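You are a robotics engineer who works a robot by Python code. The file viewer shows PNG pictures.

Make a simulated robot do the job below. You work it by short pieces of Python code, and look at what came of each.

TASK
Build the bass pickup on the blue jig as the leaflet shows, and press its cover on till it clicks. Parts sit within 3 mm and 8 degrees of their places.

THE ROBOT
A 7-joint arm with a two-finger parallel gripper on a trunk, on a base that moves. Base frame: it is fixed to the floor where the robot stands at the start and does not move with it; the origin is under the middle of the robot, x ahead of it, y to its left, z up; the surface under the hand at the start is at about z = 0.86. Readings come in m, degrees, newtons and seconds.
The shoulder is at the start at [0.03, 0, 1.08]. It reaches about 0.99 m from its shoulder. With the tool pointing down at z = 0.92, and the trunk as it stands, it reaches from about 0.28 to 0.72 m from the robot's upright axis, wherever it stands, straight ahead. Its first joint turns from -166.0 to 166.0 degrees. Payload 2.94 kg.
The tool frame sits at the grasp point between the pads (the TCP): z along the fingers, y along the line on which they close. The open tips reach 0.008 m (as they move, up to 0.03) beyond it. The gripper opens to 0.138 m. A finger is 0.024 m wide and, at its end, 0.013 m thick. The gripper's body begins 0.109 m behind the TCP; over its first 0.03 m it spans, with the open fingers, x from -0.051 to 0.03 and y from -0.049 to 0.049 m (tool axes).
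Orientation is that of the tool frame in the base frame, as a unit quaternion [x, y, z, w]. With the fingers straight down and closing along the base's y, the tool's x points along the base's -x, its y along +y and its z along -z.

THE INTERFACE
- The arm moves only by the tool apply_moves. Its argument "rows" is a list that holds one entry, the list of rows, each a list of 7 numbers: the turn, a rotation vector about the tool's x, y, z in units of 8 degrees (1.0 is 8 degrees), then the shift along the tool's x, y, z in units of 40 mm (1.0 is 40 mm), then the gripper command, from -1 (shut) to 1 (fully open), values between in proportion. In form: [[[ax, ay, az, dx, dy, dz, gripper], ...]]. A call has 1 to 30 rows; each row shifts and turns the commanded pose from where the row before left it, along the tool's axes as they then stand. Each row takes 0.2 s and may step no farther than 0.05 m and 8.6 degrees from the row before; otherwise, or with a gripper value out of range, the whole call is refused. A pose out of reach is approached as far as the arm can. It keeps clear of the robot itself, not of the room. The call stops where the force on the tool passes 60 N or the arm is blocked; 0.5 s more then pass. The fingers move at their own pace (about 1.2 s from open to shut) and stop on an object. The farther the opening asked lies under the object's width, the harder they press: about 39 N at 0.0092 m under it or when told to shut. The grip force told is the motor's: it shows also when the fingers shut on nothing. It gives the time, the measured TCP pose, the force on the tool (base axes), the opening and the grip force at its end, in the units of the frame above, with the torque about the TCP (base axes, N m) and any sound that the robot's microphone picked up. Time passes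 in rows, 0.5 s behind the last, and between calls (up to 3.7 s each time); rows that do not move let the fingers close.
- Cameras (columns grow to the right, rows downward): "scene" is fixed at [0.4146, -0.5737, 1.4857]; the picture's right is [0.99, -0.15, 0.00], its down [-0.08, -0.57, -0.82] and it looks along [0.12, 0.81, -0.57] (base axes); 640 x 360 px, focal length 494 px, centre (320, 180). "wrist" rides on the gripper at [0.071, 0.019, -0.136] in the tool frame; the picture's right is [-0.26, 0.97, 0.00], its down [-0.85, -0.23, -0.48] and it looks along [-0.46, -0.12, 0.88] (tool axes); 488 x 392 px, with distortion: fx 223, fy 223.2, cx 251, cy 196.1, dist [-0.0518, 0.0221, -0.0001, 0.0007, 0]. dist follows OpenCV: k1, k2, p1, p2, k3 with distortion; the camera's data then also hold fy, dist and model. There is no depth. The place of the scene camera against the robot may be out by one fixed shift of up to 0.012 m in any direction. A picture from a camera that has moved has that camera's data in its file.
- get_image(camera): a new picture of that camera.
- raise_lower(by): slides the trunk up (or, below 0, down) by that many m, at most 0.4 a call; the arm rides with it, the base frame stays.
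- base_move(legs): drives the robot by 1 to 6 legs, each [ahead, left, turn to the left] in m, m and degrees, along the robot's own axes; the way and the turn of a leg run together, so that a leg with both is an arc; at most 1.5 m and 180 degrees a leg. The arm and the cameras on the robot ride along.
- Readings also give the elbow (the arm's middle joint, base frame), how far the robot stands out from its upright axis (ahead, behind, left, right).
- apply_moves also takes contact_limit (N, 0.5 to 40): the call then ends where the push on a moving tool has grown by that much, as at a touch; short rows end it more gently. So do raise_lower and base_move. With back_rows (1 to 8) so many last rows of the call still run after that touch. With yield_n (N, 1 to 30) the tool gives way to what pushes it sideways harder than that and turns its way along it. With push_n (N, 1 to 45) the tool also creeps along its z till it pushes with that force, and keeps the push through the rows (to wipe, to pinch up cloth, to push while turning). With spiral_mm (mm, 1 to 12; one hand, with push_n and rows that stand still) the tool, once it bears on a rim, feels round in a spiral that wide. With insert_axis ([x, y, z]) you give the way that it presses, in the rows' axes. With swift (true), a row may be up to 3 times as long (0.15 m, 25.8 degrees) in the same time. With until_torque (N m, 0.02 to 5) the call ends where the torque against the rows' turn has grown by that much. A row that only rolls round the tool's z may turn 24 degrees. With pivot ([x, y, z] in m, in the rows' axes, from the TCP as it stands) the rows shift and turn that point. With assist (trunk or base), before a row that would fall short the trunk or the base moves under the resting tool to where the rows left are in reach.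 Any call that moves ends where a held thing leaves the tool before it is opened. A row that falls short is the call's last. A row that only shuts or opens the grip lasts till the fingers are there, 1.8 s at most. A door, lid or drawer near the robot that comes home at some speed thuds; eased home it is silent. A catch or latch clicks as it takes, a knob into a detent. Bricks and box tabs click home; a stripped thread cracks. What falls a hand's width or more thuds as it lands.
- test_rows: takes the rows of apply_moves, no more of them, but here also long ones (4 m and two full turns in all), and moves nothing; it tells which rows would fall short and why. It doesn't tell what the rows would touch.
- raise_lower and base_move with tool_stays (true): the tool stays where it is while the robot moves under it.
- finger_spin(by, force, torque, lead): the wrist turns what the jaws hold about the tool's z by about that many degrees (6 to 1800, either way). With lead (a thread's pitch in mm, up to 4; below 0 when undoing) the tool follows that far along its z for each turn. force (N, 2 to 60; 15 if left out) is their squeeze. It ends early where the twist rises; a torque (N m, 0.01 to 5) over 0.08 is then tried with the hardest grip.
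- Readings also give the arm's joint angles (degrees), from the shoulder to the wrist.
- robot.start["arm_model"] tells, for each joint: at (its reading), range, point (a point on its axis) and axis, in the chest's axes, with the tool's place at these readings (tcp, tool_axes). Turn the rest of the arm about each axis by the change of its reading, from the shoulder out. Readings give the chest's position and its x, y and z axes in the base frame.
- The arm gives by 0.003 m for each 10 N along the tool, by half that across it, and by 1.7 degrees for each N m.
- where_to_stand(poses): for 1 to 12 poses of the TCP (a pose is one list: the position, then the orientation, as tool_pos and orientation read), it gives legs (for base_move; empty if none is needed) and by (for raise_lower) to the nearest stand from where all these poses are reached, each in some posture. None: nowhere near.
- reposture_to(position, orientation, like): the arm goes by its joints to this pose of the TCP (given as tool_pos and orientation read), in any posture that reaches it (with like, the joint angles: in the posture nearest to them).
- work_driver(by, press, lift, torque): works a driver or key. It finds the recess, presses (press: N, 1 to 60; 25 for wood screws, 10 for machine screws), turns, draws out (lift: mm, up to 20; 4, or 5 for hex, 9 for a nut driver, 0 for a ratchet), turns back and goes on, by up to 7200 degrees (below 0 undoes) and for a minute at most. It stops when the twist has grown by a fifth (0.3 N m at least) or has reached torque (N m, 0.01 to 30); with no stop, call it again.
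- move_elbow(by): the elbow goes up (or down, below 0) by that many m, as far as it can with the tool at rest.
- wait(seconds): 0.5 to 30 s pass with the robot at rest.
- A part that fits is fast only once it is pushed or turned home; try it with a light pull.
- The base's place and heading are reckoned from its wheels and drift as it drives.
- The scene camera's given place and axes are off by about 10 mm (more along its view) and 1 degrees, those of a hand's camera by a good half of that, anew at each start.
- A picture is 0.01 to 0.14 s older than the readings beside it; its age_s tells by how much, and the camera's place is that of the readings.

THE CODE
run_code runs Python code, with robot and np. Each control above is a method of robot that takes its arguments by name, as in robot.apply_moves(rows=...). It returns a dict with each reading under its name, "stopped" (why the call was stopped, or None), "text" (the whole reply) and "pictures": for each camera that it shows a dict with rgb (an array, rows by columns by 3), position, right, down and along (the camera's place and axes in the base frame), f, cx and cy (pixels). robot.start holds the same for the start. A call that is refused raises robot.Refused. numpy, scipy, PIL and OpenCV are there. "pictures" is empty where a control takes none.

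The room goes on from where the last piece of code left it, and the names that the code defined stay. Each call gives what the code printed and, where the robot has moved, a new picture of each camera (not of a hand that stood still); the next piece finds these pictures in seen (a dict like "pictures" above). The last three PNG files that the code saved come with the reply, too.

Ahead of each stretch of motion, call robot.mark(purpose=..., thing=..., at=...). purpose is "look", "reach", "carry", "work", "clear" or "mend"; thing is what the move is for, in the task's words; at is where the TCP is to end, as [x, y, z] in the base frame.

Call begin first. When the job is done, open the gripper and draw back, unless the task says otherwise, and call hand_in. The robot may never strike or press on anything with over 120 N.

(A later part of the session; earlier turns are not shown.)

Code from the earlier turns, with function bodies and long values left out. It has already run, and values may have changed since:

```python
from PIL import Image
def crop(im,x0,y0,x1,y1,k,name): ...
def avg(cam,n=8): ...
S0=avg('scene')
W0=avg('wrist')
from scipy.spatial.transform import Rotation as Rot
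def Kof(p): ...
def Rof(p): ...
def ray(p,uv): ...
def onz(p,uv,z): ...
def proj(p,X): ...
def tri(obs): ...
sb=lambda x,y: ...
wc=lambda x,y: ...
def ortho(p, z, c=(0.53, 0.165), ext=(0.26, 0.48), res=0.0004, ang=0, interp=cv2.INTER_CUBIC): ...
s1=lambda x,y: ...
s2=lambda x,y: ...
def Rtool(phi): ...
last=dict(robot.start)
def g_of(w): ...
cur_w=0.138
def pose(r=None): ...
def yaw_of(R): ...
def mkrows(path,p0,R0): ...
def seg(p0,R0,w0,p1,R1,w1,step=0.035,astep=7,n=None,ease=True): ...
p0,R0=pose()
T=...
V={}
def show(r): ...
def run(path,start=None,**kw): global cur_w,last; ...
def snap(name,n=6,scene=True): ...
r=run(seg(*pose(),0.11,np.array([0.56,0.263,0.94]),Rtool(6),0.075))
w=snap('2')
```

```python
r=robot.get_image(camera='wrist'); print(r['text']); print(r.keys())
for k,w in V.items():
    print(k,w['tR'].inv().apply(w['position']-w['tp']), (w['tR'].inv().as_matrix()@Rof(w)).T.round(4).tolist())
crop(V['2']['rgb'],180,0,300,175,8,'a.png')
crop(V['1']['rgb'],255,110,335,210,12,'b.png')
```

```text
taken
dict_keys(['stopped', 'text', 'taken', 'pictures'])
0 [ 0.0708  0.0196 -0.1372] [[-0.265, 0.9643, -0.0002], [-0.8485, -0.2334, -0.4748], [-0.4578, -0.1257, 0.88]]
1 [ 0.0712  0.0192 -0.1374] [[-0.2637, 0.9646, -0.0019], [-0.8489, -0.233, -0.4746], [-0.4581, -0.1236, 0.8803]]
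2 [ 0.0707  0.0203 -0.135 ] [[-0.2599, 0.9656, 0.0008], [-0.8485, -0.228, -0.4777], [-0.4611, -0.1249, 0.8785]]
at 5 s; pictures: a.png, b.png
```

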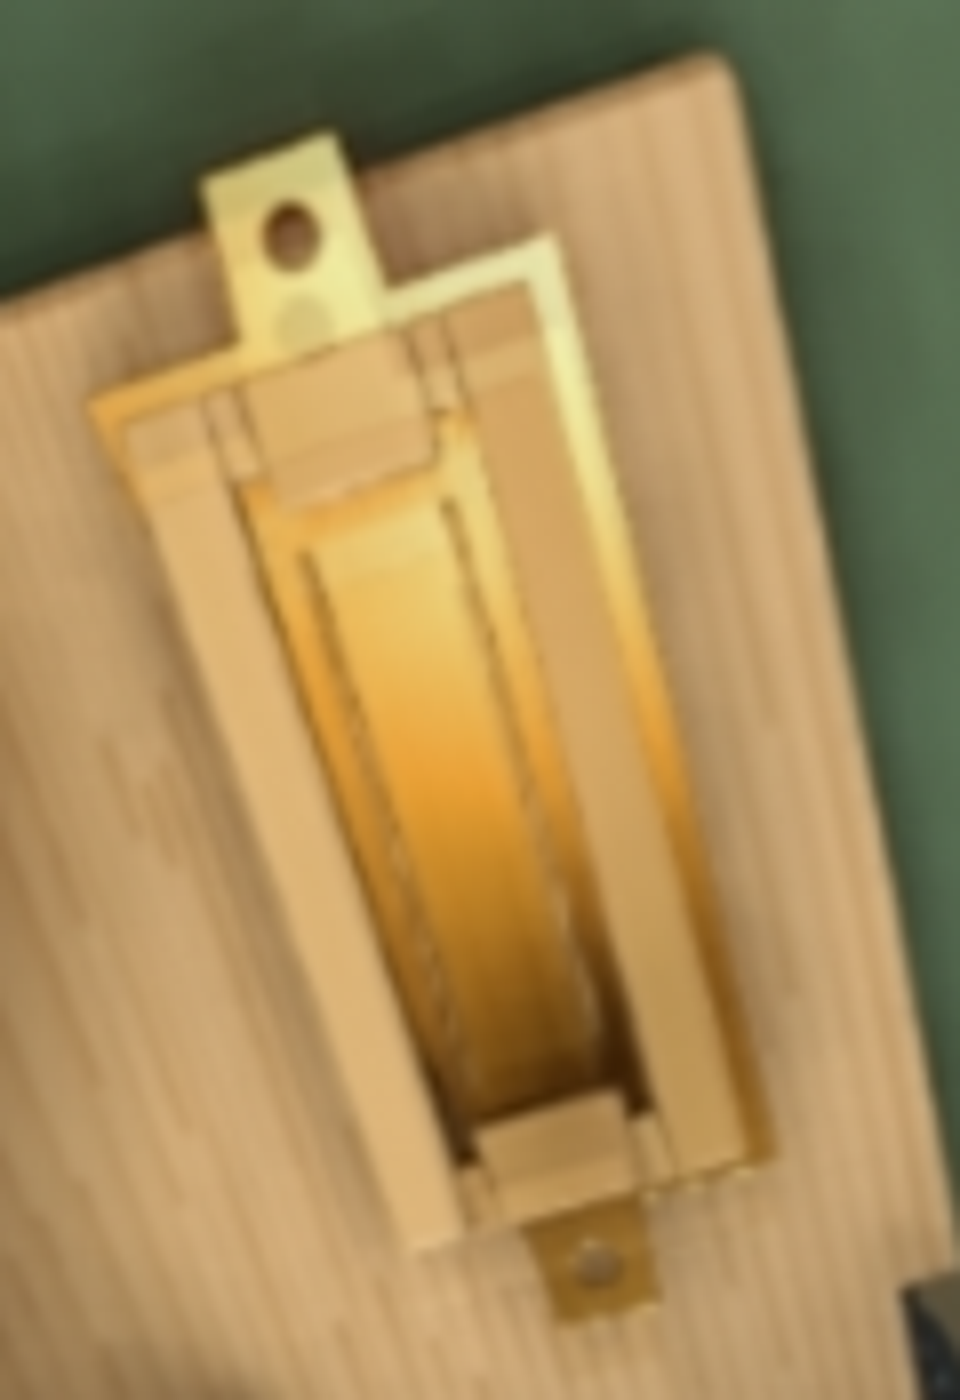

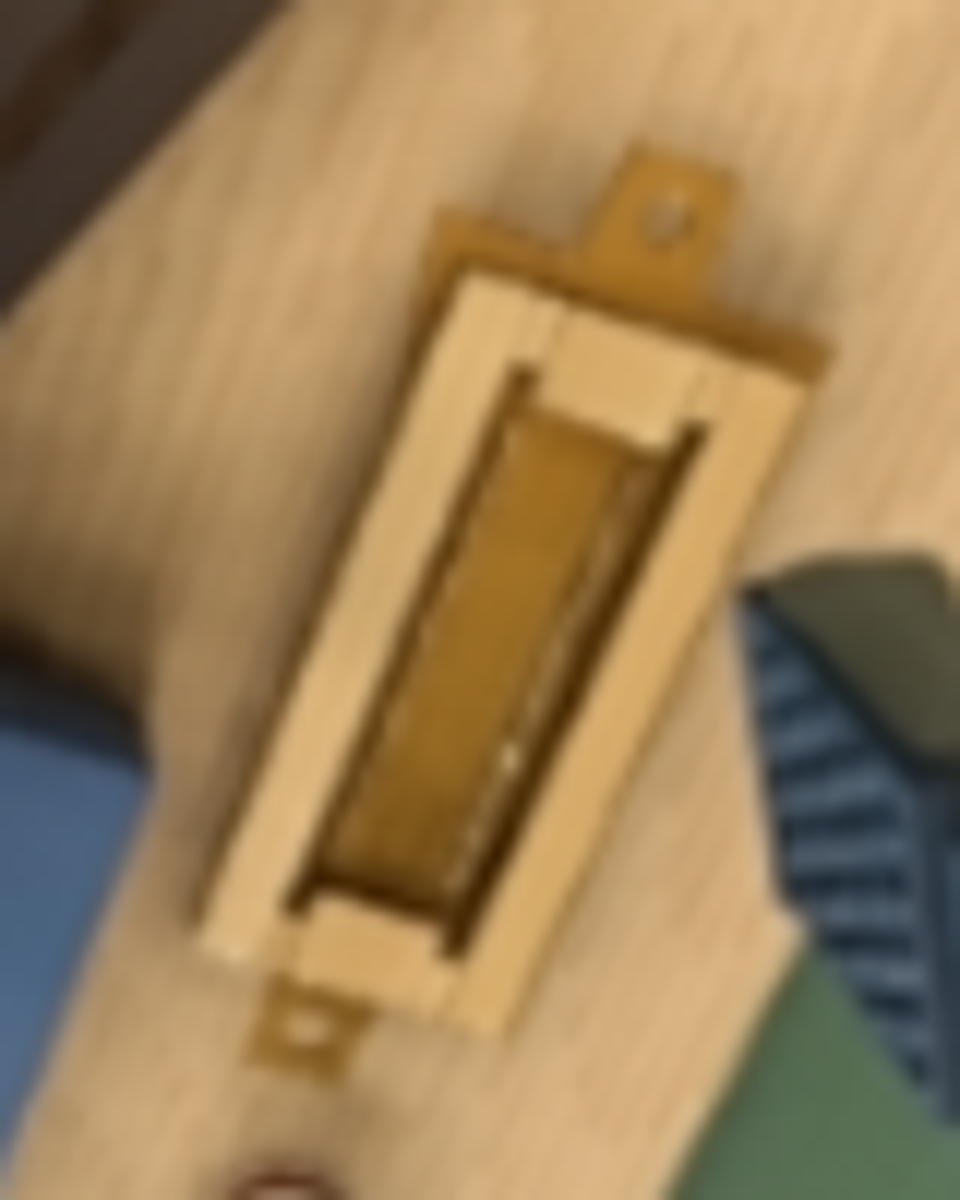

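```python
print(last['pictures'].keys())
for rr in (robot.start,last):
    tp,tR=pose(rr)
    if 'wrist' in rr['pictures']:
        w=rr['pictures']['wrist']
        print(w['position'],tR.inv().apply(w['position']-tp), (tR.inv().as_matrix()@Rof(w)).T.round(4).tolist())
print(seen['wrist']['position'],V['2']['position'],r['pictures']['wrist']['position'],W0['position'])
for i in range(3):
    q=robot.get_image(camera='wrist')['pictures']['wrist']; print(q['position'],q['right'],q['along'])
print(last['text'])
```

```text
dict_keys([])
[0.2701 0.285  1.3445] [ 0.0708  0.0196 -0.1372] [[-0.265, 0.9643, -0.0002], [-0.8485, -0.2334, -0.4748], [-0.4578, -0.1257, 0.88]]
[0.5718 0.3318 1.0774] [0.5718 0.3318 1.0774] [0.5718 0.3318 1.0774] [0.2701 0.285  1.3445]
[0.5718 0.3318 1.0774] [ 0.9875 -0.1576  0.0046] [-0.0701 -0.4651 -0.8825]
[0.5718 0.3318 1.0774] [ 0.9875 -0.1576  0.0046] [-0.0701 -0.4651 -0.8825]
[0.5718 0.3318 1.0774] [ 0.9875 -0.1576  0.0046] [-0.0701 -0.4651 -0.8825]
time_s: 4.8
tool_pos: [0.5599, 0.2604, 0.9418]
orientation: [0.669, 0.743, 0.005, 0.0]
force: [0.8, -1.1, 0.7]
moment: [-0.02, 0.02, 0.02]
gripper_width: 0.0743
gripper_force: 0.1
joint angles: [-33.6, 40.7, -12.3, 75.3, 9.1, 64.6, 104.3]
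elbow: [0.2483, 0.1369, 1.3294]
joints allow a turn about the tool's z of: [90.0, -310.0]
trunk travel left (down, up): [-0.3, 0.154]
robot x, y, heading: [0.0013, -0.0003, 0.2]
stands out: [0.621, 0.283, 0.358, 0.283]
chest position: [-0.0, 0.0005, 1.0788]
chest axes: [[1.0, 0.0, 0.0001], [0.0, 1.0, 0.0001], [-0.0001, -0.0001, 1.0]]
at 5 s; pictures: none, as the robot has not moved
```

```python
from PIL import ImageDraw
def zoom(im,x0,y0,x1,y1,k,gamma=1.0,grid=10,pts=None,lines=None):
    a=im[y0:y1,x0:x1].astype(float)/255
    a=(a**gamma*255).astype(np.uint8)
    I=Image.fromarray(a).resize((a.shape[1]*k,a.shape[0]*k),Image.BICUBIC); d=ImageDraw.Draw(I)
    f=lambda u,v:((u-x0+.5)*k-.5,(v-y0+.5)*k-.5)
    if grid:
        for u in range(-(-x0//grid)*grid,x1,grid):
            d.text((f(u,0)[0]-8,0),str(u),fill=(255,255,0))
            for v in range(-(-y0//grid)*grid,y1,grid):
                x,y=f(u,v); d.line([x-2,y,x+2,y],fill=(0,255,255)); d.line([x,y-2,x,y+2],fill=(0,255,255))
        for v in range(-(-y0//grid)*grid,y1,grid): d.text((0,f(0,v)[1]-5),str(v),fill=(255,255,0))
    for L,c in (lines or []):
        d.line([f(*q) for q in L],fill=c)
    for q in (pts if pts is not None else []):
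        x,y=f(*q); d.ellipse([x-2,y-2,x+2,y+2],outline=(255,0,0))
    return I
def tile(ims,cols,name):
    W=max(i.size[0] for i in ims);H=max(i.size[1] for i in ims); rows=-(-len(ims)//cols)
    T=Image.new('RGB',(W*cols,H*rows))
    for n,i in enumerate(ims): T.paste(i,((n%cols)*W,(n//cols)*H))
    T.save(name)
tile([zoom(V['0']['rgb'],125,195,195,295,7,.55),zoom(V['1']['rgb'],135,185,205,285,7,.55),zoom(V['2']['rgb'],150,175,220,275,7,.55),
      zoom(V['0']['rgb'],330,148,400,248,7,.55),zoom(V['1']['rgb'],308,148,378,248,7,.55),zoom(V['2']['rgb'],285,148,355,248,7,.55)],3,'a.png')
```

```text
at 5 s; pictures: a.png
```

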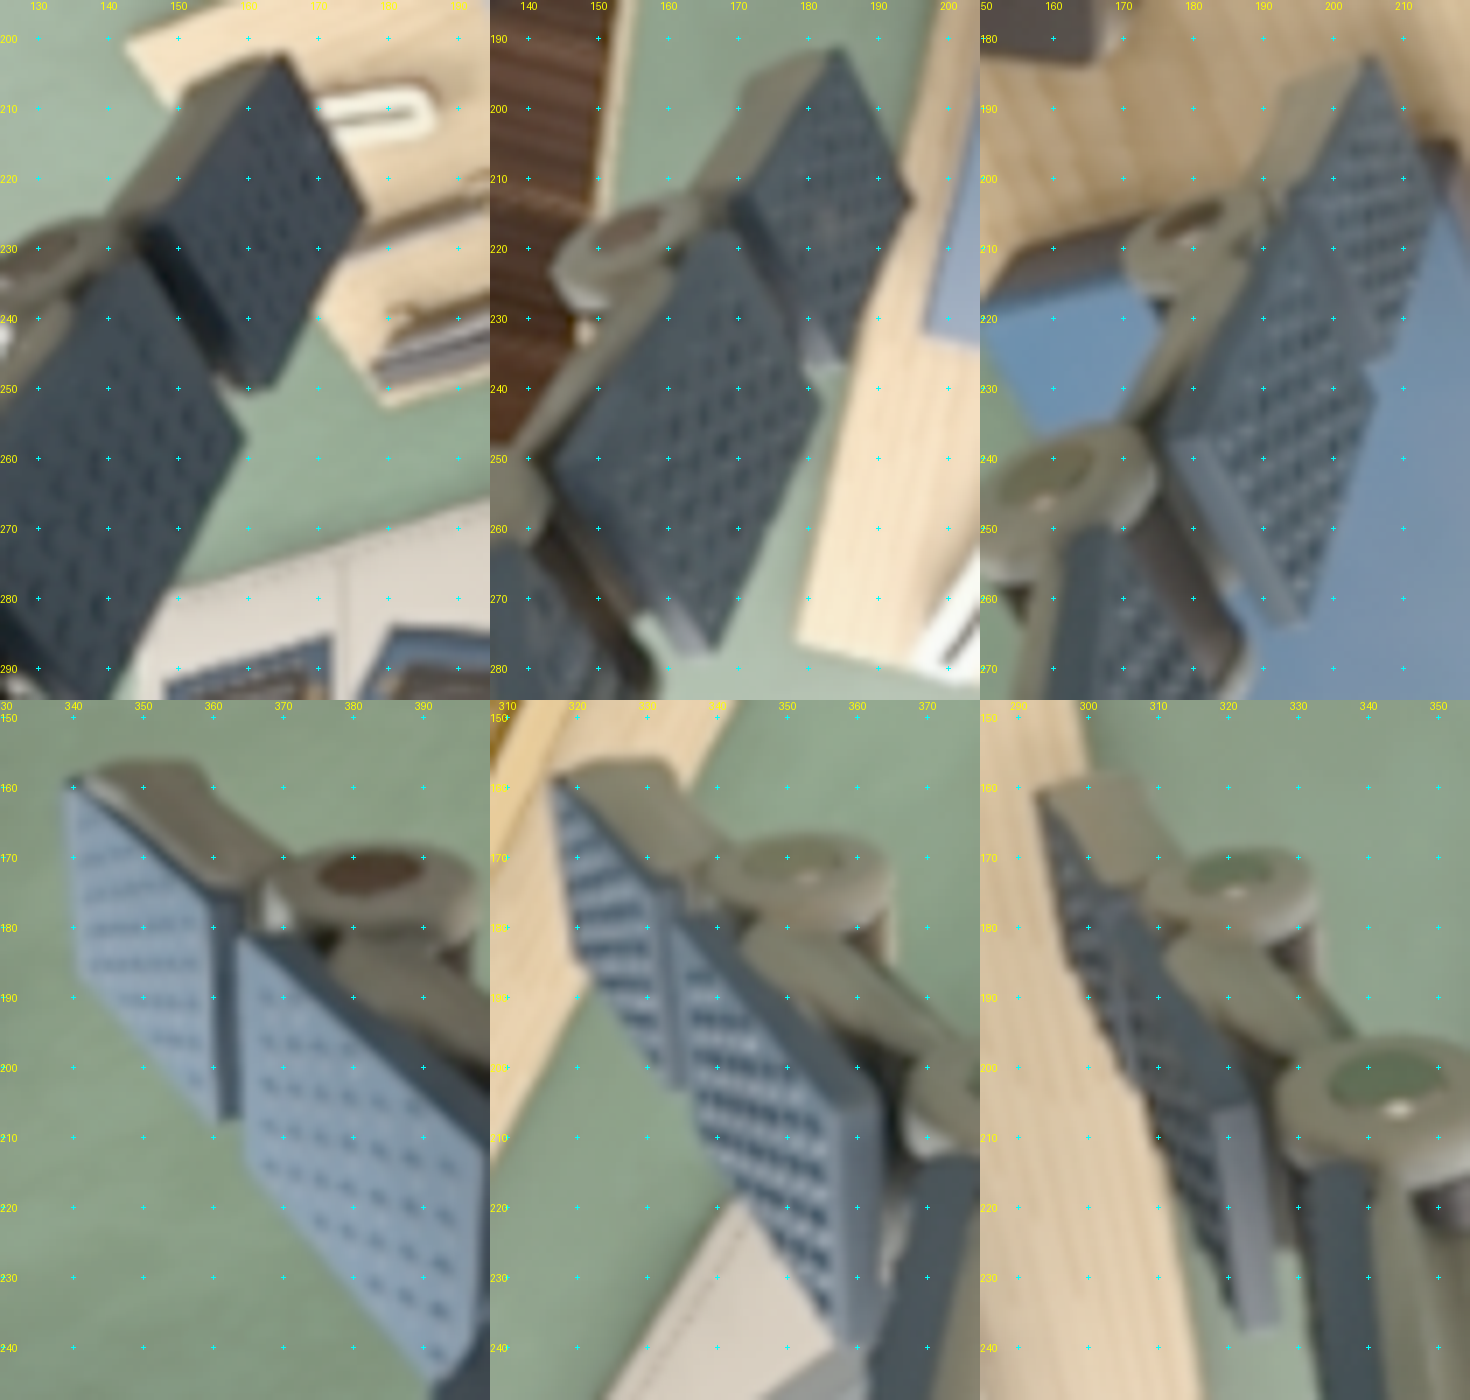

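```python
zoom(V['1']['rgb'],190,30,380,205,8,.8).save('a.png')
zoom(V['1']['rgb'],170,145,310,305,9,.8).save('b.png')
zoom(V['2']['rgb'],60,0,290,195,7,.7).save('c.png')
```

```text
at 5 s; pictures: a.png, b.png, c.png
```

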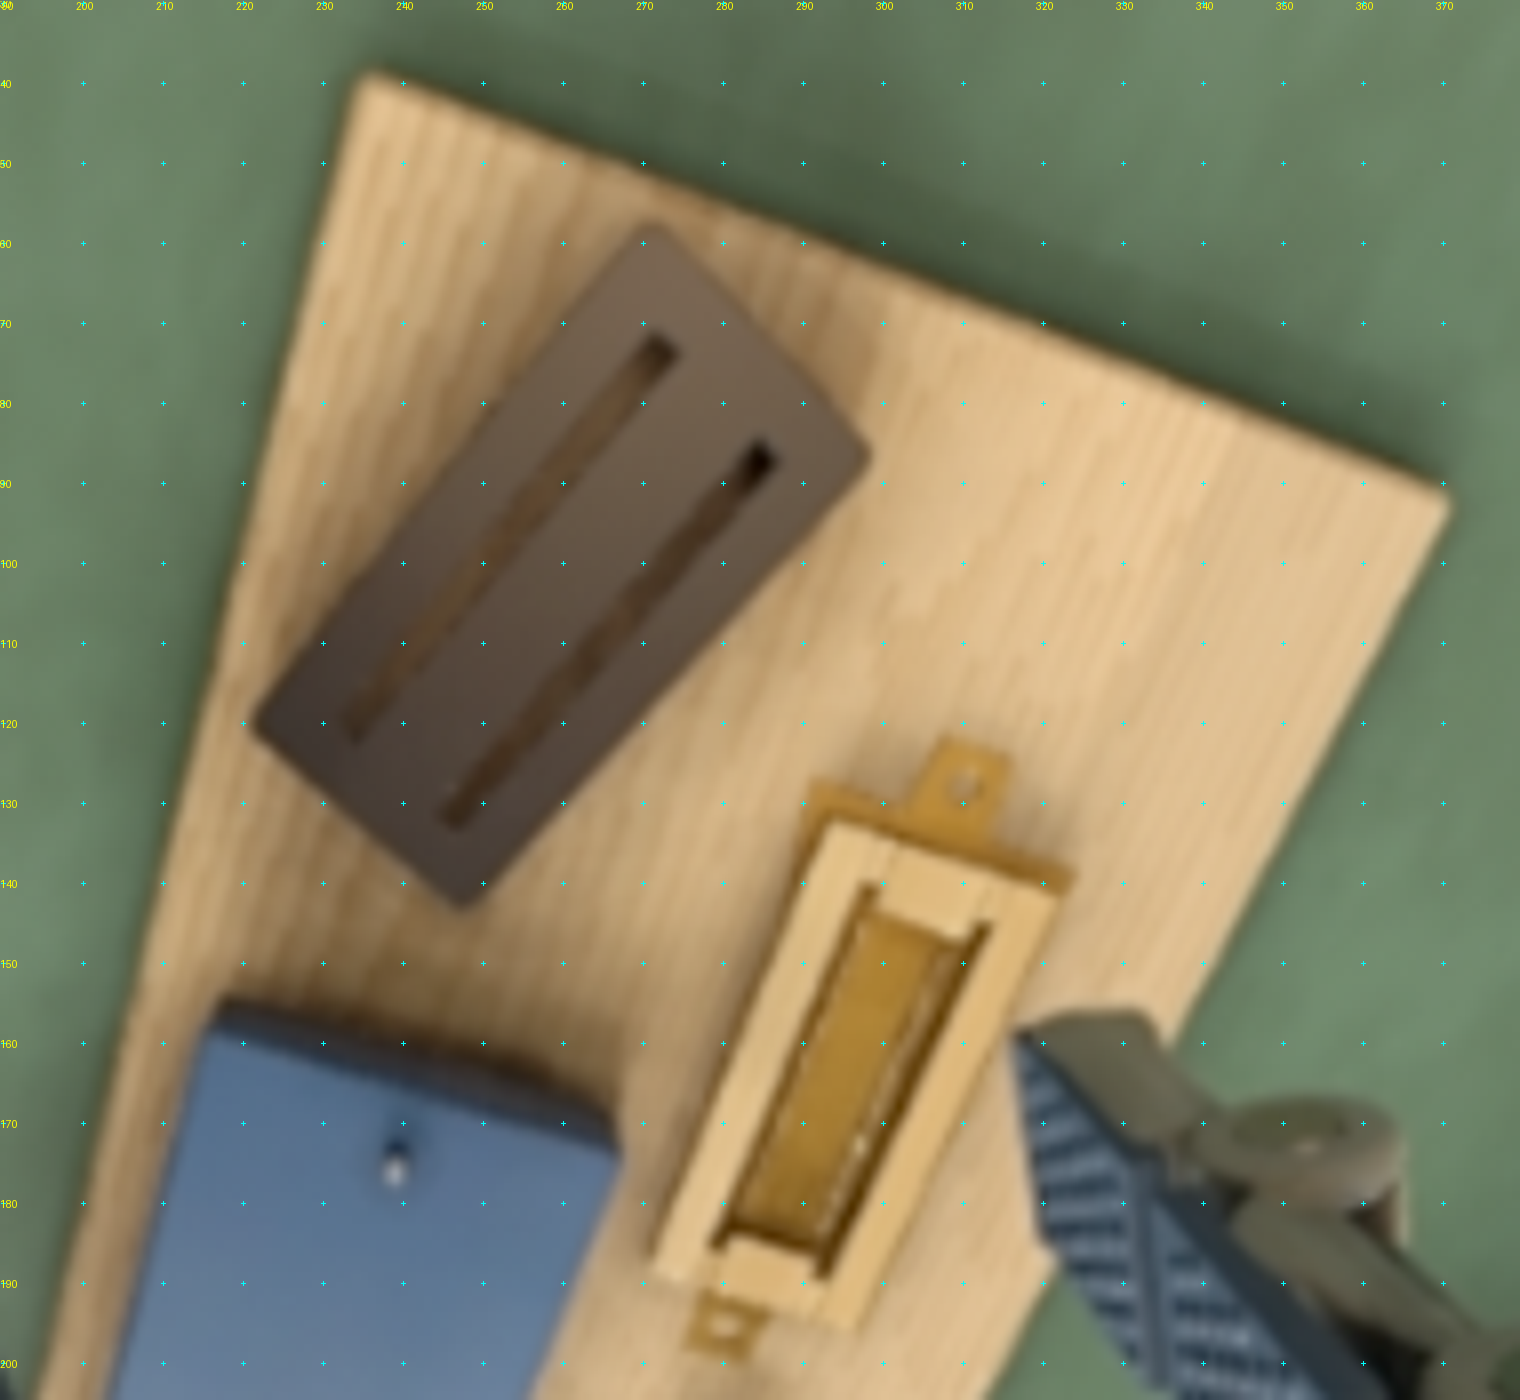

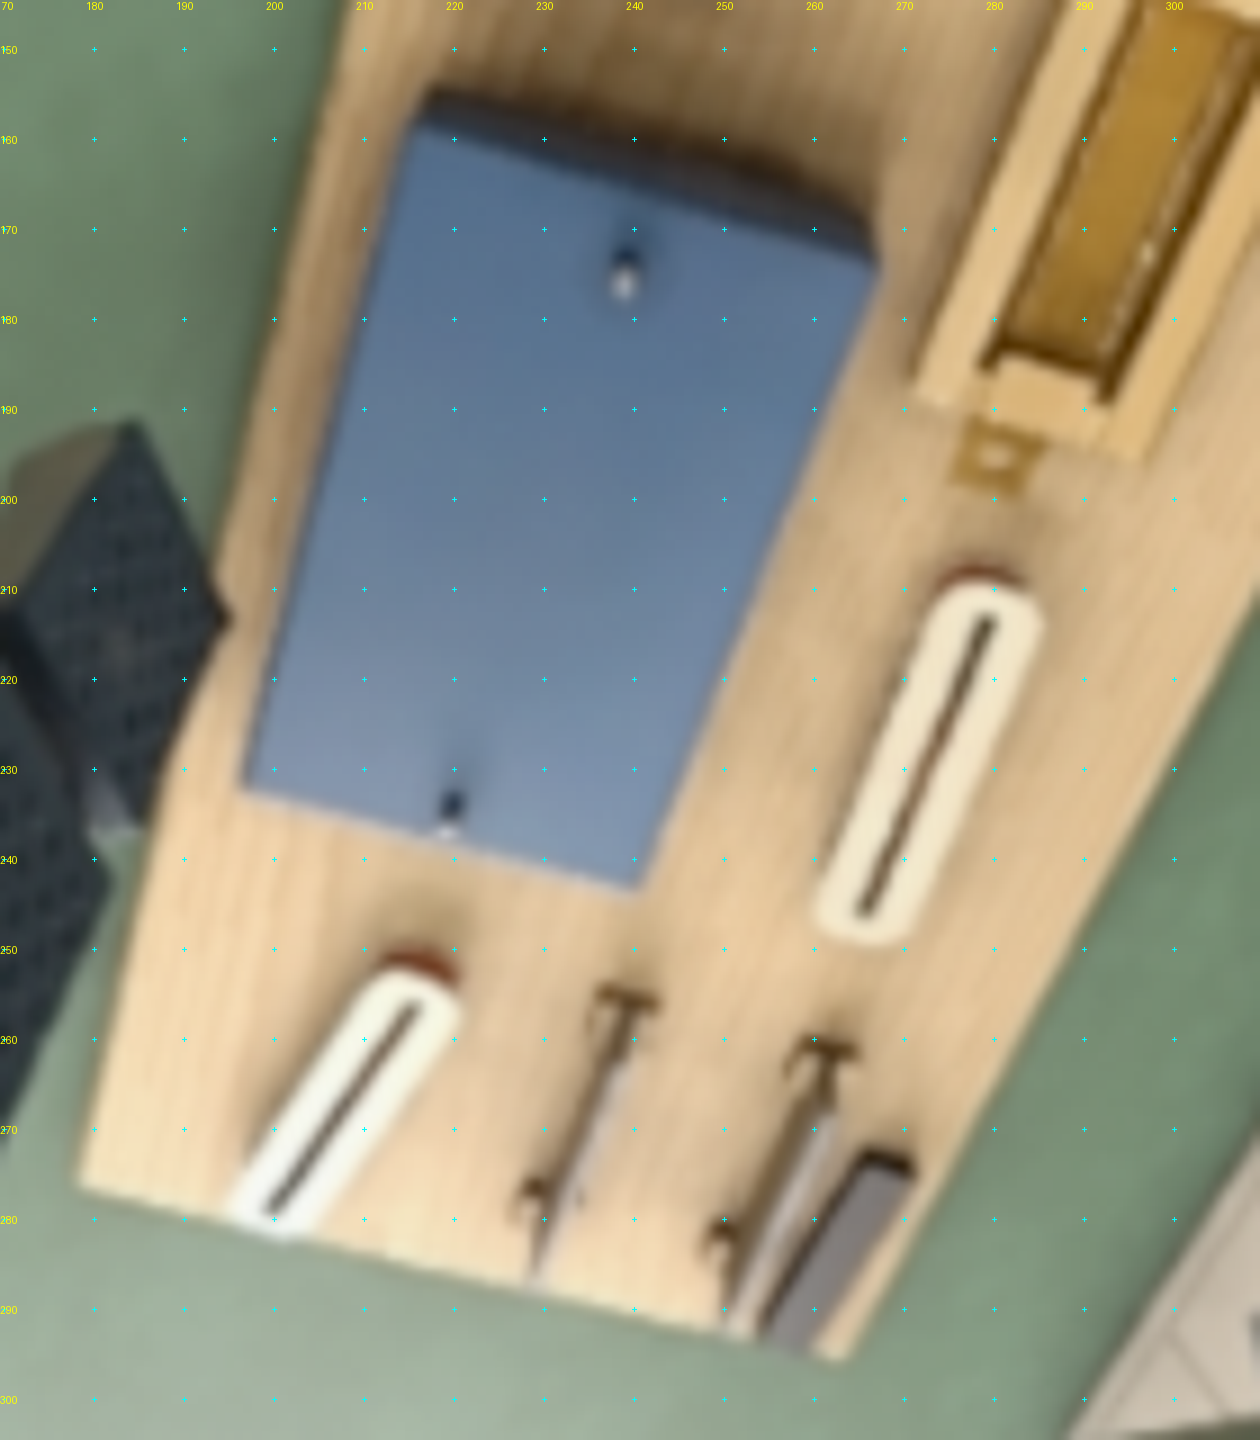

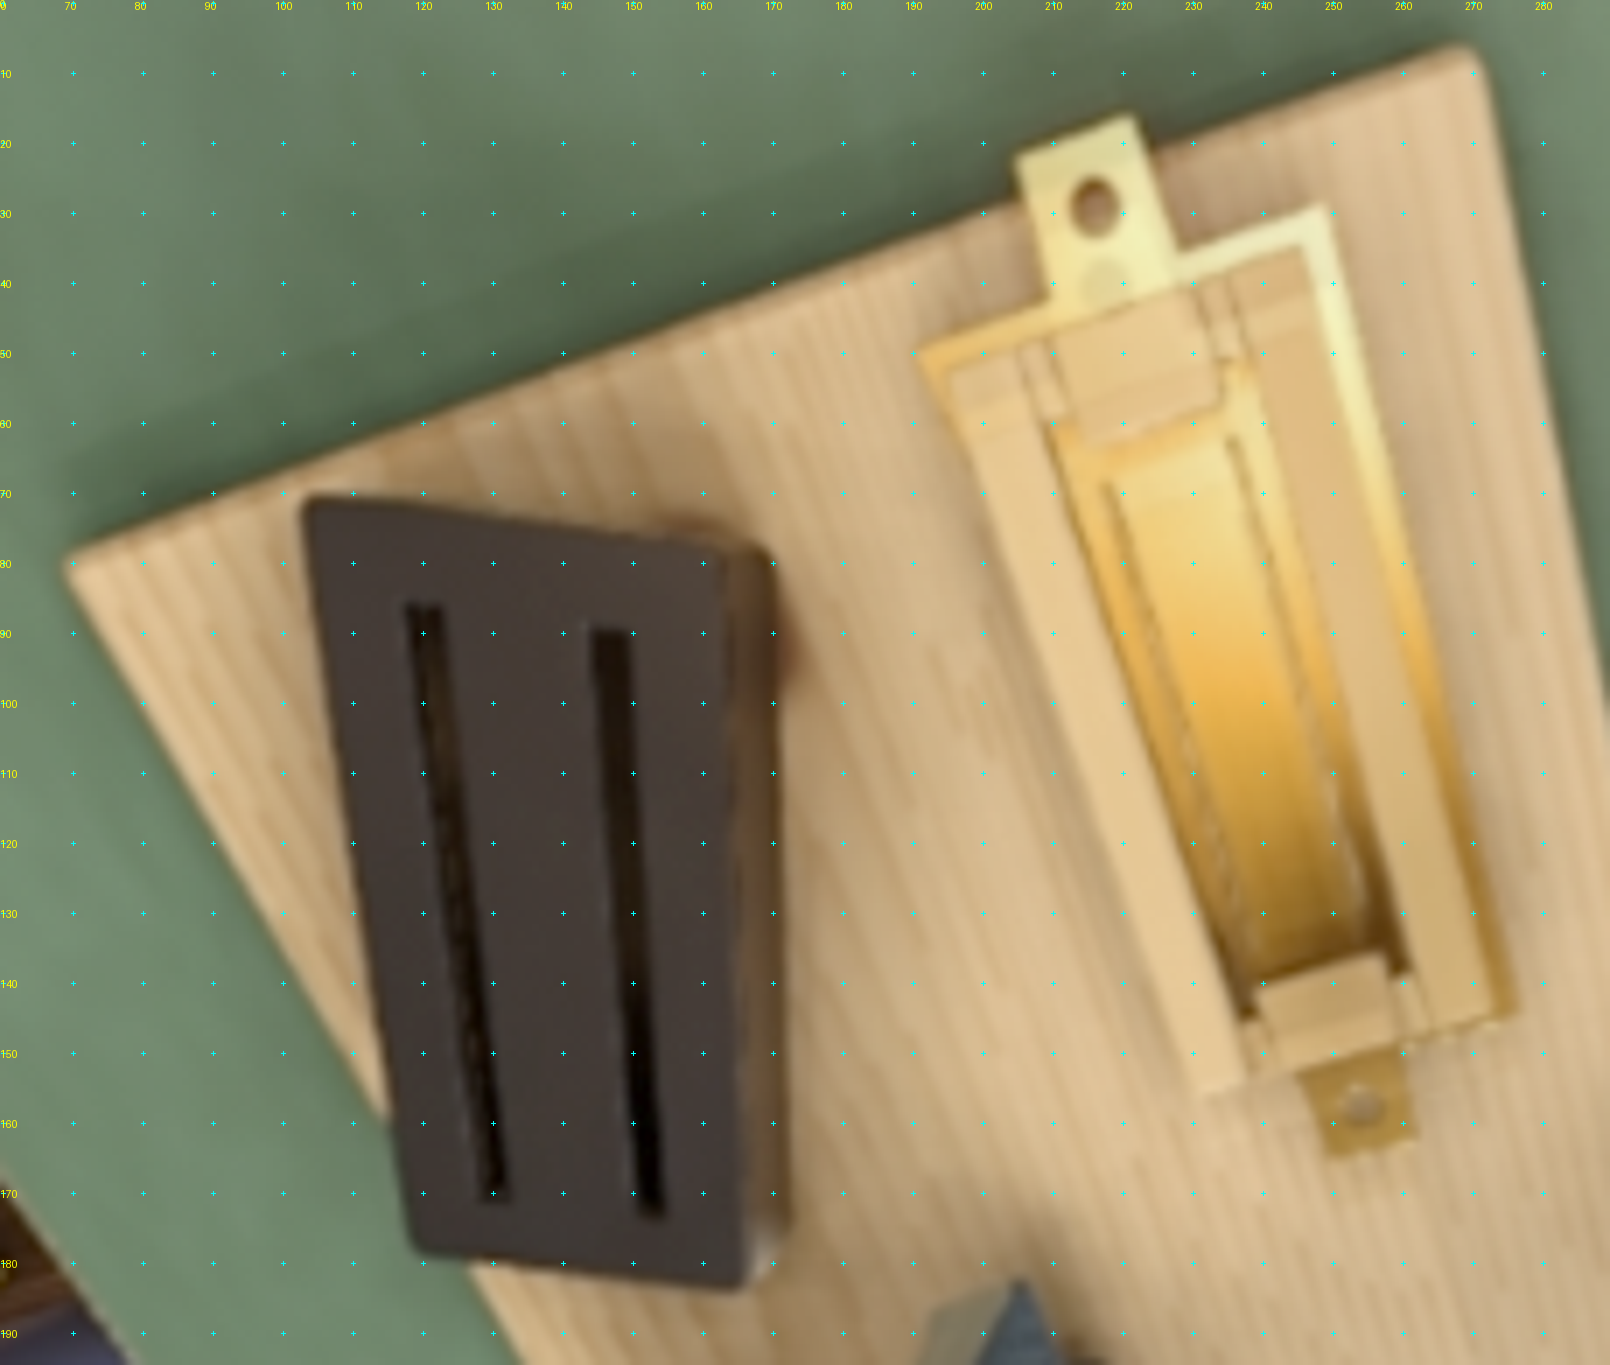

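```python
# all lengths in mm, angles in deg
PR={}   # name:(prior,sigma)
def par(n,v,s): PR[n]=(v,s); X[n]=v
X={}
for a in 'xyz':
    par('he_t'+a,0,6); par('he_r'+a,0,.6); par('sc_t'+a,0,12); par('sc_r'+a,0,1)
def obj(n,x,y,a):
    par(n+'_x',x,30);par(n+'_y',y,30);par(n+'_a',a,10)
obj('board',533,168,6.5);obj('jig',493,164,6.5);obj('plate',562,263,6);obj('cover',472,315,-17);obj('bobA',584,143,7);obj('bobB',509,9,-6);obj('bl1',560,22,6);obj('bl2',605,26,6);obj('mag',631,8,2.5)
for n,v in dict(zb=858,bw=94,bl=212,jw=38,jl=67,jh=24,pv=56,ph=8,pt=2,fw=23,fl=48,ew=7,el=63,ow=21,ol=46,fh=10,iw=12,il=37,mw=7,ml=33,su=10,sl=36,cw=24,cl=47,ch=24,bsl=36,bh=12,bll=35,blh=24,gw=6.5,gl=32,gh=6).items(): par(n,v,10)
par('fx',12,.3)
ZB={'board':'zb'}
def W(o,u,v,h,x):
    a=np.radians(x[o+'_a']); c,s=np.cos(a),np.sin(a)
    return np.array([x[o+'_x']+c*u-s*v,x[o+'_y']+s*u+c*v,x['zb']+h])/1000
t_nom=np.array([0.0711,0.0193,-0.1368])
R_nom=Rot.from_matrix(np.array([[-0.2625,0.9650,0],[-0.8487,-0.2309,-0.4758],[-0.4591,-0.1249,0.8796]]).T)
def addview(k):
    for a in 'xyz': par(f'v{k}_t{a}',0,.6); par(f'v{k}_r{a}',0,.12)
def g3(x,p): return np.array([x[p+a] for a in 'xyz'])
def toolpose(k,x=None):
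    x=x or X; w=V[k]
    Rt=Rot.from_matrix(Rof(w))*R_nom.inv(); pt=w['position']-Rt.apply(t_nom)
    if f'v{k}_tx' in x:
        d=Rot.from_rotvec(np.radians(g3(x,f'v{k}_r')))
        Rt=d*Rt; pt=w['position']+g3(x,f'v{k}_t')/1000-Rt.apply(t_nom)
    return pt,Rt
def camtool(x=None):
    x=x or X
    R=(R_nom*Rot.from_rotvec(np.radians(g3(x,'he_r')))).as_matrix()
    c={a:W0[a] for a in ('f','fy','cx','cy','dist')}
    c.update(position=t_nom+g3(x,'he_t')/1000,right=R[:,0],down=R[:,1],along=R[:,2]); return c
def camat(pt,Rt,x=None):
    c=camtool(x); M=Rt.as_matrix()
    c['position']=pt+M@c['position']
    for a in ('right','down','along'): c[a]=M@c[a]
    return c
def cam(k,x=None):
    x=x or X
    if k=='S':
        R=(Rot.from_matrix(Rof(S0))*Rot.from_rotvec(np.radians(g3(x,'sc_r')))).as_matrix()
        return dict(f=S0['f'],cx=S0['cx'],cy=S0['cy'],position=S0['position']+g3(x,'sc_t')/1000,right=R[:,0],down=R[:,1],along=R[:,2],rgb=S0['rgb'])
    if k=='T': return camtool(x)
    c=camat(*toolpose(k,x),x); c['rgb']=V[k]['rgb']; return c
OB=[]
_cc={}
def ev(e,x):
    if not isinstance(e,str): return e
    if e not in _cc: _cc[e]=compile(e,'e','eval')
    return eval(_cc[e],{},x)
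def pt3(spec,x):
    o=spec[0]; u,v,h=[ev(e,x) for e in spec[1:]]
    if o=='tool': return np.array([u,v,h])/1000
    if o.startswith('tool@'):
        p,R=toolpose(o[5:],x); return p+R.apply(np.array([u,v,h])/1000)
    if o.startswith('held:'):   # part in the hand: local u,v,h -> tool frame
        n=o[5:]; R=Rot.from_rotvec(np.radians(g3(x,n+'_r')))
        return (g3(x,n+'_t')+R.apply([v,u,-h]))/1000
    return W(o,u,v,h,x)
def ob(k,spec,uv,s=.5): OB.append((k,spec,np.array(uv,float),s))
LN=[]  # (view, specA, specB, pixel points, sigma)
def resid(x,split=False):
    C={};out=[]
    for k,spec,uv,s in OB:
        if k not in C: C[k]=cam(k,x)
        out.append((proj(C[k],pt3(spec,x))[0]-uv)/s)
    for k,A,B,n,s in LN:
        if k not in C: C[k]=cam(k,x)
        c=C[k]; Rm=Rof(c); a=(pt3(A,x)-c['position'])@Rm; b=(pt3(B,x)-c['position'])@Rm
        l=np.cross(a,b); l/=np.hypot(l[0],l[1])
        out.append((n@l)*c['f']/s)
    return out if split else np.concatenate(out)
def solve(free=None,verbose=True):
    names=[n for n in PR if free is None or any(n.startswith(f) for f in free)]
    pr=np.array([PR[n] for n in names])
    def f(z):
        x=dict(X); x.update(zip(names,z)); r=resid(x)
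        r=np.sign(r)*np.sqrt(2*4*(np.sqrt(1+r*r/4)-1))
        return np.r_[r,(z-pr[:,0])/pr[:,1]]
    z0=np.array([X[n] for n in names],float)
    for it in range(6):
        r0=f(z0); J=np.array([(f(z0+np.eye(len(z0))[i]*1e-3)-r0)/1e-3 for i in range(len(z0))]).T
        dz=np.linalg.lstsq(J,-r0,rcond=None)[0]; z0+=dz
        if np.abs(dz).max()<0.02: break
    X.update(zip(names,z0)); sd=np.sqrt(np.diag(np.linalg.inv(J.T@J))); SD.update(zip(names,sd))
    if verbose: print('cost',(f(z0)**2).sum(),'n',len(r0)-len(z0),'it',it)
SD={}
def rep(*pre):
    print('; '.join(f'{n}={X[n]:.2f}±{SD.get(n,0):.2f}' for n in X if not pre or any(n.startswith(p) for p in pre)))
def bad(th=2):
    for o,r in zip(OB+LN,resid(X,True)):
        if np.abs(r).max()>th: print(o[0],o[1],o[2] if isinstance(o[2],tuple) else '',(r*o[-1]).round(1))
for k in '012': addview(k)
# fingertips
for k,w,pp in [('0',138,[(165.3,201.8),(177.2,224.6),(338.5,158.3),(340.3,186.5)]),('1',110,[(184.8,191.0),(195.2,213.2),(316.0,158.2),(319.5,184.5)]),('2',75,[(205.6,182.3),(215,204),(292.3,160.5),(296.7,185.5)])]:
    par('e'+k,8 if k=='0' else 18,.7 if k=='0' else 10); par('hw'+k,w/2,.4)
    for (sx,sy),uv in zip([('','-'),('-','-'),('',''),('-','')],pp): ob('T',('tool',sx+'fx',sy+'hw'+k,'e'+k),uv,.6)
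a1=lambda x,y:(190+(x+.5)/8-.5,30+(y+.5)/8-.5)
b1=lambda x,y:(170+(x+.5)/9-.5,145+(y+.5)/9-.5)
c2=lambda x,y:(60+(x+.5)/7-.5,0+(y+.5)/7-.5)
d2=lambda x,y:(100+(x+.5)/4-.5,50+(y+.5)/4-.5)
for k,spec,uv,s in [
('1',('board','-bw','bl',0),a1(358,68),.7),('1',('board','bw','bl',0),a1(1455,497),.7),('1',('board','-bw','-bl',0),b1(76,1187),.7),('1',('board','bw','-bl',0),b1(846,1363),.7),
('2',('board','-bw','bl',0),c2(61,562),1),('2',('board','bw','bl',0),c2(1477,42),1),
('0',('board','-bw','bl',0),wc(878,42),.7),('0',('board','bw','bl',0),wc(973,381),.7),('0',('board','-bw','-bl',0),wc(64,355),.7),('0',('board','bw','-bl',0),wc(251,614),.7),
('S',('board','-bw','bl',0),sb(68,128),.7),('S',('board','bw','bl',0),sb(545,60),.7),('S',('board','-bw','-bl',0),sb(318,998),.7),('S',('board','bw','-bl',0),sb(975,858),.7),
('1',('jig','-jw','jl','jh'),b1(409,120),.5),('1',('jig','jw','jl','jh'),b1(880,264),.5),('1',('jig','jw','-jl','jh'),b1(641,893),.5),('1',('jig','-jw','-jl','jh'),b1(238,790),.5),
('2',('jig','-jw','jl','jh'),d2(196,680),.7),('2',('jig','jw','-jl','jh'),d2(604,958),.7),
('0',('jig','-jw','jl','jh'),wc(586,203),.6),('0',('jig','jw','jl','jh'),wc(643,345),.6),('0',('jig','jw','-jl','jh'),wc(393,433),.6),('0',('jig','-jw','-jl','jh'),wc(321,307),.6),
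('S',('jig','-jw','jl','jh'),s1(219,438),.6),('S',('jig','jw','jl','jh'),s1(548,387),.6),('S',('jig','jw','-jl','jh'),s1(714,775),.6),('S',('jig','-jw','-jl','jh'),s1(342,840),.6),
('1',('jig',0,'pv','jh+ph'),b1(624,284),.5),('1',('jig',0,'-pv','jh+ph'),b1(448,830),.7),('2',('jig',0,'-pv','jh+ph'),d2(485,978),.7),('S',('jig',0,'pv','jh+ph'),s1(396,416),.5),('S',('jig',0,'-pv','jh+ph'),s1(516,739),.5),
('1',('plate',0,'pv','pt'),a1(966,785),.4),('1',('plate',0,'-pv','pt'),a1(726,1326),.4),('2',('plate',0,'pv','pt'),c2(1095,207),.3),('2',('plate',0,'-pv','pt'),c2(1362,1106),.4),('S',('plate',0,'-pv','pt'),s1(750,535),.6),
('1',('plate','-fw','fl','pt'),a1(812,776),.6),('1',('plate','fw','fl','pt'),a1(1079,873),.6),('2',('plate','-fw','fl','pt'),c2(914,352),.5),('2',('plate','fw','fl','pt'),c2(1326,203),.5),('2',('plate','fw','-fl','pt'),c2(1521,1012),.6),('S',('plate','fw','-fl','pt'),s1(852,493),.7),('S',('plate','-fw','fl','pt'),s1(528,290),.7),
('1',('plate','-ew','el','pt'),a1(942,733),.6),('1',('plate','ew','el','pt'),a1(1017,759),.6),('1',('plate','-ew','-el','pt'),a1(682,1347),.6),('1',('plate','ew','-el','pt'),a1(748,1364),.6),
('2',('plate','-ew','el','pt'),c2(1012,157),.5),('2',('plate','ew','el','pt'),c2(1133,113),.5),('2',('plate','-ew','-el','pt'),c2(1328,1162),.5),('2',('plate','ew','-el','pt'),c2(1419,1137),.5),
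('1',('plate','-ow','ol','fh'),a1(832,817),.6),('1',('plate','ow','ol','fh'),a1(1064,898),.6),('1',('plate','-ow','-ol','fh'),a1(650,1271),.7),('1',('plate','ow','-ol','fh'),a1(850,1331),.7),
('2',('plate','-ow','-ol','fh'),c2(1203,1098),.6),('2',('plate','ow','-ol','fh'),c2(1493,1019),.7),('2',('plate','-ow','ol','fh'),c2(968,444),1),('2',('plate','ow','ol','fh'),c2(1318,323),1),
('S',('plate','-ow','-ol','fh'),s1(652,492),.7),('S',('plate','ow','-ol','fh'),s1(830,462),.7),
('2',('plate','-mw','-ml','fh'),c2(1254,991),.6),('2',('plate','mw','-ml','fh'),c2(1383,953),.6),('1',('plate','-mw','-ml','fh'),a1(730,1232),.6),('1',('plate','mw','-ml','fh'),a1(814,1257),.6),
('1',('plate','-mw','ml','fh'),a1(875,908),.6),('1',('plate','mw','ml','fh'),a1(962,941),.6),
('2',('plate','-iw','-il','fh'),c2(1238,1021),.6),('2',('plate','iw','-il','fh'),c2(1412,972),.6),('1',('plate','-iw','-il','fh'),a1(708,1247),.6),('1',('plate','iw','-il','fh'),a1(828,1282),.6),('1',('plate','-iw','il','fh'),a1(863,881),.6),('1',('plate','iw','il','fh'),a1(993,924),.6),
('1',('cover','-su','sl','ch'),a1(668,341),.4),('1',('cover','su','sl','ch'),a1(769,449),.4),('1',('cover','-su','-sl','ch'),a1(346,736),.5),('1',('cover','su','-sl','ch'),a1(448,824),.5),
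('2',('cover','-su','sl','ch'),c2(423,604),.4),('2',('cover','su','sl','ch'),c2(609,628),.4),('2',('cover','-su','-sl','ch'),c2(496,1202),.4),('2',('cover','su','-sl','ch'),c2(653,1219),.4),
('S',('cover','-su','sl','ch'),s1(285,127),.7),('S',('cover','su','sl','ch'),s1(368,137),.7),('S',('cover','-su','-sl','ch'),s1(214,300),.7),('S',('cover','su','-sl','ch'),s1(305,307),.7),
('0',('cover','-su','sl','ch'),wc(876,186),.6),('0',('cover','su','sl','ch'),wc(870,232),.6),('0',('cover','-su','-sl','ch'),wc(704,181),.6),('0',('cover','su','-sl','ch'),wc(703,228),.6),
('1',('cover','-cw','cl','ch'),a1(652,212),.7),('1',('cover','cw','cl','ch'),a1(878,457),.7),('1',('cover','-cw','-cl','ch'),a1(246,724),.7),('1',('cover','cw','-cl','ch'),a1(464,915),.7),
('2',('cover','-cw','cl','ch'),c2(298,492),.7),('2',('cover','-cw','-cl','ch'),c2(411,1254),.7),('2',('cover','cw','-cl','ch'),c2(745,1293),.7),
('1',('bobA',0,'bsl','bh'),b1(990,616),.4),('1',('bobA',0,'-bsl','bh'),b1(863,917),.4),('2',('bobA',0,'bsl','bh'),d2(686,737),.4),('2',('bobA',0,'-bsl','bh'),d2(744,907),.4),('S',('bobA',0,'bsl','bh'),s1(824,566),.5),('S',('bobA',0,'-bsl','bh'),s1(937,784),.5),
('0',('bobA',0,'bsl','bh'),wc(561,450),.5),('0',('bobA',0,'-bsl','bh'),wc(433,492),.5),
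('1',('bobB',0,'bsl','bh'),b1(415,1003),.4),('1',('bobB',0,'-bsl','bh'),b1(269,1215),.4),('S',('bobB',0,'bsl','bh'),s2(219,260),.5),('S',('bobB',0,'-bsl','bh'),s2(237,550),.5),
('S',('bl1',0,'bll','blh'),s2(427,150),.6),('S',('bl1',0,'-bll','blh'),s2(541,410),.6),('S',('bl1',0,'-bll',0),s2(540,492),.6),('S',('bl2',0,'bll','blh'),s2(646,113),.6),('S',('bl2',0,'-bll','blh'),s2(773,368),.6),('S',('bl2',0,'-bll',0),s2(769,450),.6),
('1',('bl1',0,'bll','blh'),b1(631,1045),1),('1',('bl2',0,'bll','blh'),b1(832,1108),1),
('S',('mag','-gw','gl','gh'),s2(772,243),.6),('S',('mag','gw','gl','gh'),s2(835,235),.6),('S',('mag','gw','-gl','gh'),s2(943,477),.6),('S',('mag','-gw','-gl','gh'),s2(876,487),.6),('S',('mag','-gw','-gl',0),s2(876,508),.6),('S',('mag','gw','-gl',0),s2(940,498),.6),
('1',('mag','-gw','gl','gh'),b1(866,1166),.7),('1',('mag','gw','gl','gh'),b1(916,1178),.7),
]: ob(k,spec,uv,s)
import time;t=time.time()
solve(); rep(); bad(); print(time.time()-t)
for k in '012':
    p,R=toolpose(k); print(k,p,yaw_of(R),np.degrees(R.as_matrix()[:2,2]))
```

```text
cost 7264.098854415977 n 276 it 5
he_tx=8.34±0.70; he_rx=0.29±0.19; sc_tx=17.35±4.93; sc_rx=-1.08±0.28; he_ty=-1.13±0.70; he_ry=0.83±0.19; sc_ty=3.11±4.84; sc_ry=-1.27±0.27; he_tz=-10.71±1.07; he_rz=0.04±0.14; sc_tz=18.77±5.93; sc_rz=0.02±0.29; board_x=530.95±0.86; board_y=171.00±1.23; board_a=7.10±0.20; jig_x=489.85±0.73; jig_y=166.26±1.03; jig_a=7.18±0.27; plate_x=554.17±0.72; plate_y=288.56±0.92; plate_a=8.84±0.26; cover_x=467.84±0.70; cover_y=313.99±0.75; cover_a=-16.71±0.28; bobA_x=579.50±0.87; bobA_y=142.89±1.25; bobA_a=8.48±0.50; bobB_x=508.01±1.08; bobB_y=12.11±1.77; bobB_a=-5.27±0.68; bl1_x=559.75±1.20; bl1_y=27.89±1.84; bl1_a=7.50±1.00; bl2_x=605.15±1.30; bl2_y=31.83±1.88; bl2_a=7.50±1.04; mag_x=630.46±1.32; mag_y=10.68±1.86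; mag_a=4.03±0.83; zb=855.91±1.99; bw=95.92±0.63; bl=212.71±1.10; jw=39.04±0.36; jl=68.18±0.51; jh=25.98±0.94; pv=60.73±0.67; ph=12.25±1.12; pt=-20.63±1.48; fw=30.20±0.45; fl=54.25±1.01; ew=8.98±0.34; el=75.15±1.02; ow=25.03±0.42; ol=45.00±0.90; fh=-6.97±1.43; iw=13.86±0.73; il=20.01±1.06; mw=9.53±0.71; ml=15.97±1.07; su=10.84±0.18; sl=37.86±0.38; cw=23.53±0.37; cl=49.14±0.59; ch=27.93±1.12; bsl=37.06±0.45; bh=13.93±0.82; bll=36.11±0.61; blh=21.94±1.00; gw=6.42±0.41; gl=32.08±0.58; gh=7.09±0.94; fx=11.75±0.15; v0_tx=0.62±0.58; v0_rx=-0.30±0.11; v0_ty=-1.09±0.57; v0_ry=-0.11±0.10; v0_tz=-0.46±0.58; v0_rz=-0.02±0.10; v1_tx=-1.17±0.52; v1_rx=0.68±0.10; v1_ty=3.02±0.52; v1_ry=0.27±0.10; v1_tz=0.80±0.55; v1_rz=0.60±0.10; v2_tx=0.52±0.55; v2_rx=-0.49±0.11; v2_ty=-1.94±0.54; v2_ry=-0.22±0.11; v2_tz=-0.38±0.57; v2_rz=-0.62±0.11; e0=8.22±0.69; hw0=68.91±0.32; e1=19.85±1.01; hw1=55.16±0.30; e2=27.63±1.06; hw2=37.60±0.26
1 ('board', '-bw', 'bl', 0)  [0.8 8. ]
1 ('board', 'bw', 'bl', 0)  [-5.1  6.8]
2 ('board', '-bw', 'bl', 0)  [-1.6 -6.9]
2 ('board', 'bw', 'bl', 0)  [-1.2 -9.7]
0 ('board', '-bw', 'bl', 0)  [-1.6 -0.5]
0 ('board', '-bw', '-bl', 0)  [ 1.6 -0.3]
0 ('board', 'bw', '-bl', 0)  [2.1 0.3]
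1 ('jig', '-jw', 'jl', 'jh')  [0.3 1.9]
1 ('jig', 'jw', 'jl', 'jh')  [-0.9  1.6]
1 ('jig', 'jw', '-jl', 'jh')  [-1.3  0.6]
2 ('jig', '-jw', 'jl', 'jh')  [-1.5 -8. ]
2 ('jig', 'jw', '-jl', 'jh')  [ 0.8 -8.9]
1 ('jig', 0, '-pv', 'jh+ph')  [-1.2  3.3]
2 ('jig', 0, '-pv', 'jh+ph')  [ 0.  -3.7]
S ('jig', 0, 'pv', 'jh+ph')  [-0.7 -2.7]
1 ('plate', 0, 'pv', 'pt')  [  1.9 -18.4]
1 ('plate', 0, '-pv', 'pt')  [  3.7 -15. ]
2 ('plate', 0, 'pv', 'pt')  [ 2.4 41.9]
2 ('plate', 0, '-pv', 'pt')  [ 1.1 19.6]
S ('plate', 0, '-pv', 'pt')  [-0.8  2.1]
1 ('plate', '-fw', 'fl', 'pt')  [  1.  -19.2]
1 ('plate', 'fw', 'fl', 'pt')  [  4.1 -19.1]
2 ('plate', '-fw', 'fl', 'pt')  [ 3.2 38.5]
2 ('plate', 'fw', 'fl', 'pt')  [ 0.2 38.7]
2 ('plate', 'fw', '-fl', 'pt')  [ 0.7 20.9]
S ('plate', 'fw', '-fl', 'pt')  [0.3 2.3]
S ('plate', '-fw', 'fl', 'pt')  [-4.1  1.1]
1 ('plate', '-ew', 'el', 'pt')  [  3.3 -23.7]
1 ('plate', 'ew', 'el', 'pt')  [  4.9 -23.1]
1 ('plate', '-ew', '-el', 'pt')  [  1.5 -11.7]
1 ('plate', 'ew', '-el', 'pt')  [  2.8 -11.2]
2 ('plate', '-ew', 'el', 'pt')  [ 0.2 36.6]
2 ('plate', 'ew', 'el', 'pt')  [ 0.1 36.1]
2 ('plate', '-ew', '-el', 'pt')  [ 2.7 23.7]
2 ('plate', 'ew', '-el', 'pt')  [ 3.3 23.1]
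1 ('plate', '-ow', 'ol', 'fh')  [  1.1 -15.9]
1 ('plate', 'ow', 'ol', 'fh')  [  3.1 -15.7]
1 ('plate', '-ow', '-ol', 'fh')  [  3.4 -17.3]
1 ('plate', 'ow', '-ol', 'fh')  [  6.8 -16.7]
2 ('plate', '-ow', '-ol', 'fh')  [-0.4 20. ]
2 ('plate', 'ow', '-ol', 'fh')  [-0.2 18.2]
2 ('plate', '-ow', 'ol', 'fh')  [ 1.3 33.8]
2 ('plate', 'ow', 'ol', 'fh')  [-0.6 33.2]
S ('plate', '-ow', '-ol', 'fh')  [-3.4 -0.4]
S ('plate', 'ow', '-ol', 'fh')  [-0.8 -1.4]
2 ('plate', '-mw', '-ml', 'fh')  [-3.7  7.9]
2 ('plate', 'mw', '-ml', 'fh')  [-5.5  7.8]
1 ('plate', '-mw', '-ml', 'fh')  [  8.7 -26.3]
1 ('plate', 'mw', '-ml', 'fh')  [  9.3 -26.1]
1 ('plate', '-mw', 'ml', 'fh')  [-1.8 -5.1]
1 ('plate', 'mw', 'ml', 'fh')  [-1.3 -5.7]
2 ('plate', '-iw', '-il', 'fh')  [-3.8  8.2]
2 ('plate', 'iw', '-il', 'fh')  [-4.7  7.3]
1 ('plate', '-iw', '-il', 'fh')  [  8.  -26.6]
1 ('plate', 'iw', '-il', 'fh')  [  9.1 -26.2]
1 ('plate', '-iw', 'il', 'fh')  [-2.  -5.2]
1 ('plate', 'iw', 'il', 'fh')  [-1.5 -5.2]
1 ('cover', '-su', 'sl', 'ch')  [-1.   9.2]
1 ('cover', 'su', 'sl', 'ch')  [-1.4  8.6]
1 ('cover', '-su', '-sl', 'ch')  [-0.6  6.2]
1 ('cover', 'su', '-sl', 'ch')  [-1.2  6.1]
2 ('cover', '-su', 'sl', 'ch')  [-0.4 -4.6]
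2 ('cover', 'su', 'sl', 'ch')  [-0.2 -4.7]
2 ('cover', '-su', '-sl', 'ch')  [-0.2 -3.7]
2 ('cover', 'su', '-sl', 'ch')  [-0.2 -3.8]
0 ('cover', '-su', 'sl', 'ch')  [-1.9  0.9]
0 ('cover', 'su', 'sl', 'ch')  [-2.   0.5]
0 ('cover', 'su', '-sl', 'ch')  [-1.4  0.5]
1 ('cover', '-cw', 'cl', 'ch')  [0.  9.8]
1 ('cover', 'cw', 'cl', 'ch')  [-1.7  7.8]
1 ('cover', '-cw', '-cl', 'ch')  [-0.8  7.7]
1 ('cover', 'cw', '-cl', 'ch')  [-1.8  6.8]
2 ('cover', '-cw', 'cl', 'ch')  [-0.7 -6.4]
2 ('cover', '-cw', '-cl', 'ch')  [ 0.4 -1.9]
2 ('cover', 'cw', '-cl', 'ch')  [ 0.3 -2.5]
1 ('bobA', 0, 'bsl', 'bh')  [-1.5  2. ]
1 ('bobA', 0, '-bsl', 'bh')  [-1.4  1.3]
2 ('bobA', 0, 'bsl', 'bh')  [ 0.3 -9.3]
2 ('bobA', 0, '-bsl', 'bh')  [ 0.1 -9.3]
14.440939903259277
0 [0.3419 0.2639 1.2074] 89.94287252584616 [ 0.0555 -0.2704]
1 [0.4788 0.2695 1.0409] 40.476703982544365 [-0.4131  0.6391]
2 [0.5612 0.2568 0.9403] 5.537934231624216 [ 0.5334 -0.187 ]
at 5 s; pictures: none, as the robot has not moved
```

```python
now=avg('scene',3)
tile([zoom(im,255,145,420,325,4,grid=20) for im in (S0['rgb'],V['1']['scene']['rgb'],V['2']['scene']['rgb'],now['rgb'])],2,'a.png')
d=np.abs(now['rgb'].astype(int)-S0['rgb']).sum(2)
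crop(np.clip(d*2,0,255).astype(np.uint8),200,100,640,360,3,'b.png')
```

```text
at 5 s; pictures: a.png, b.png
```

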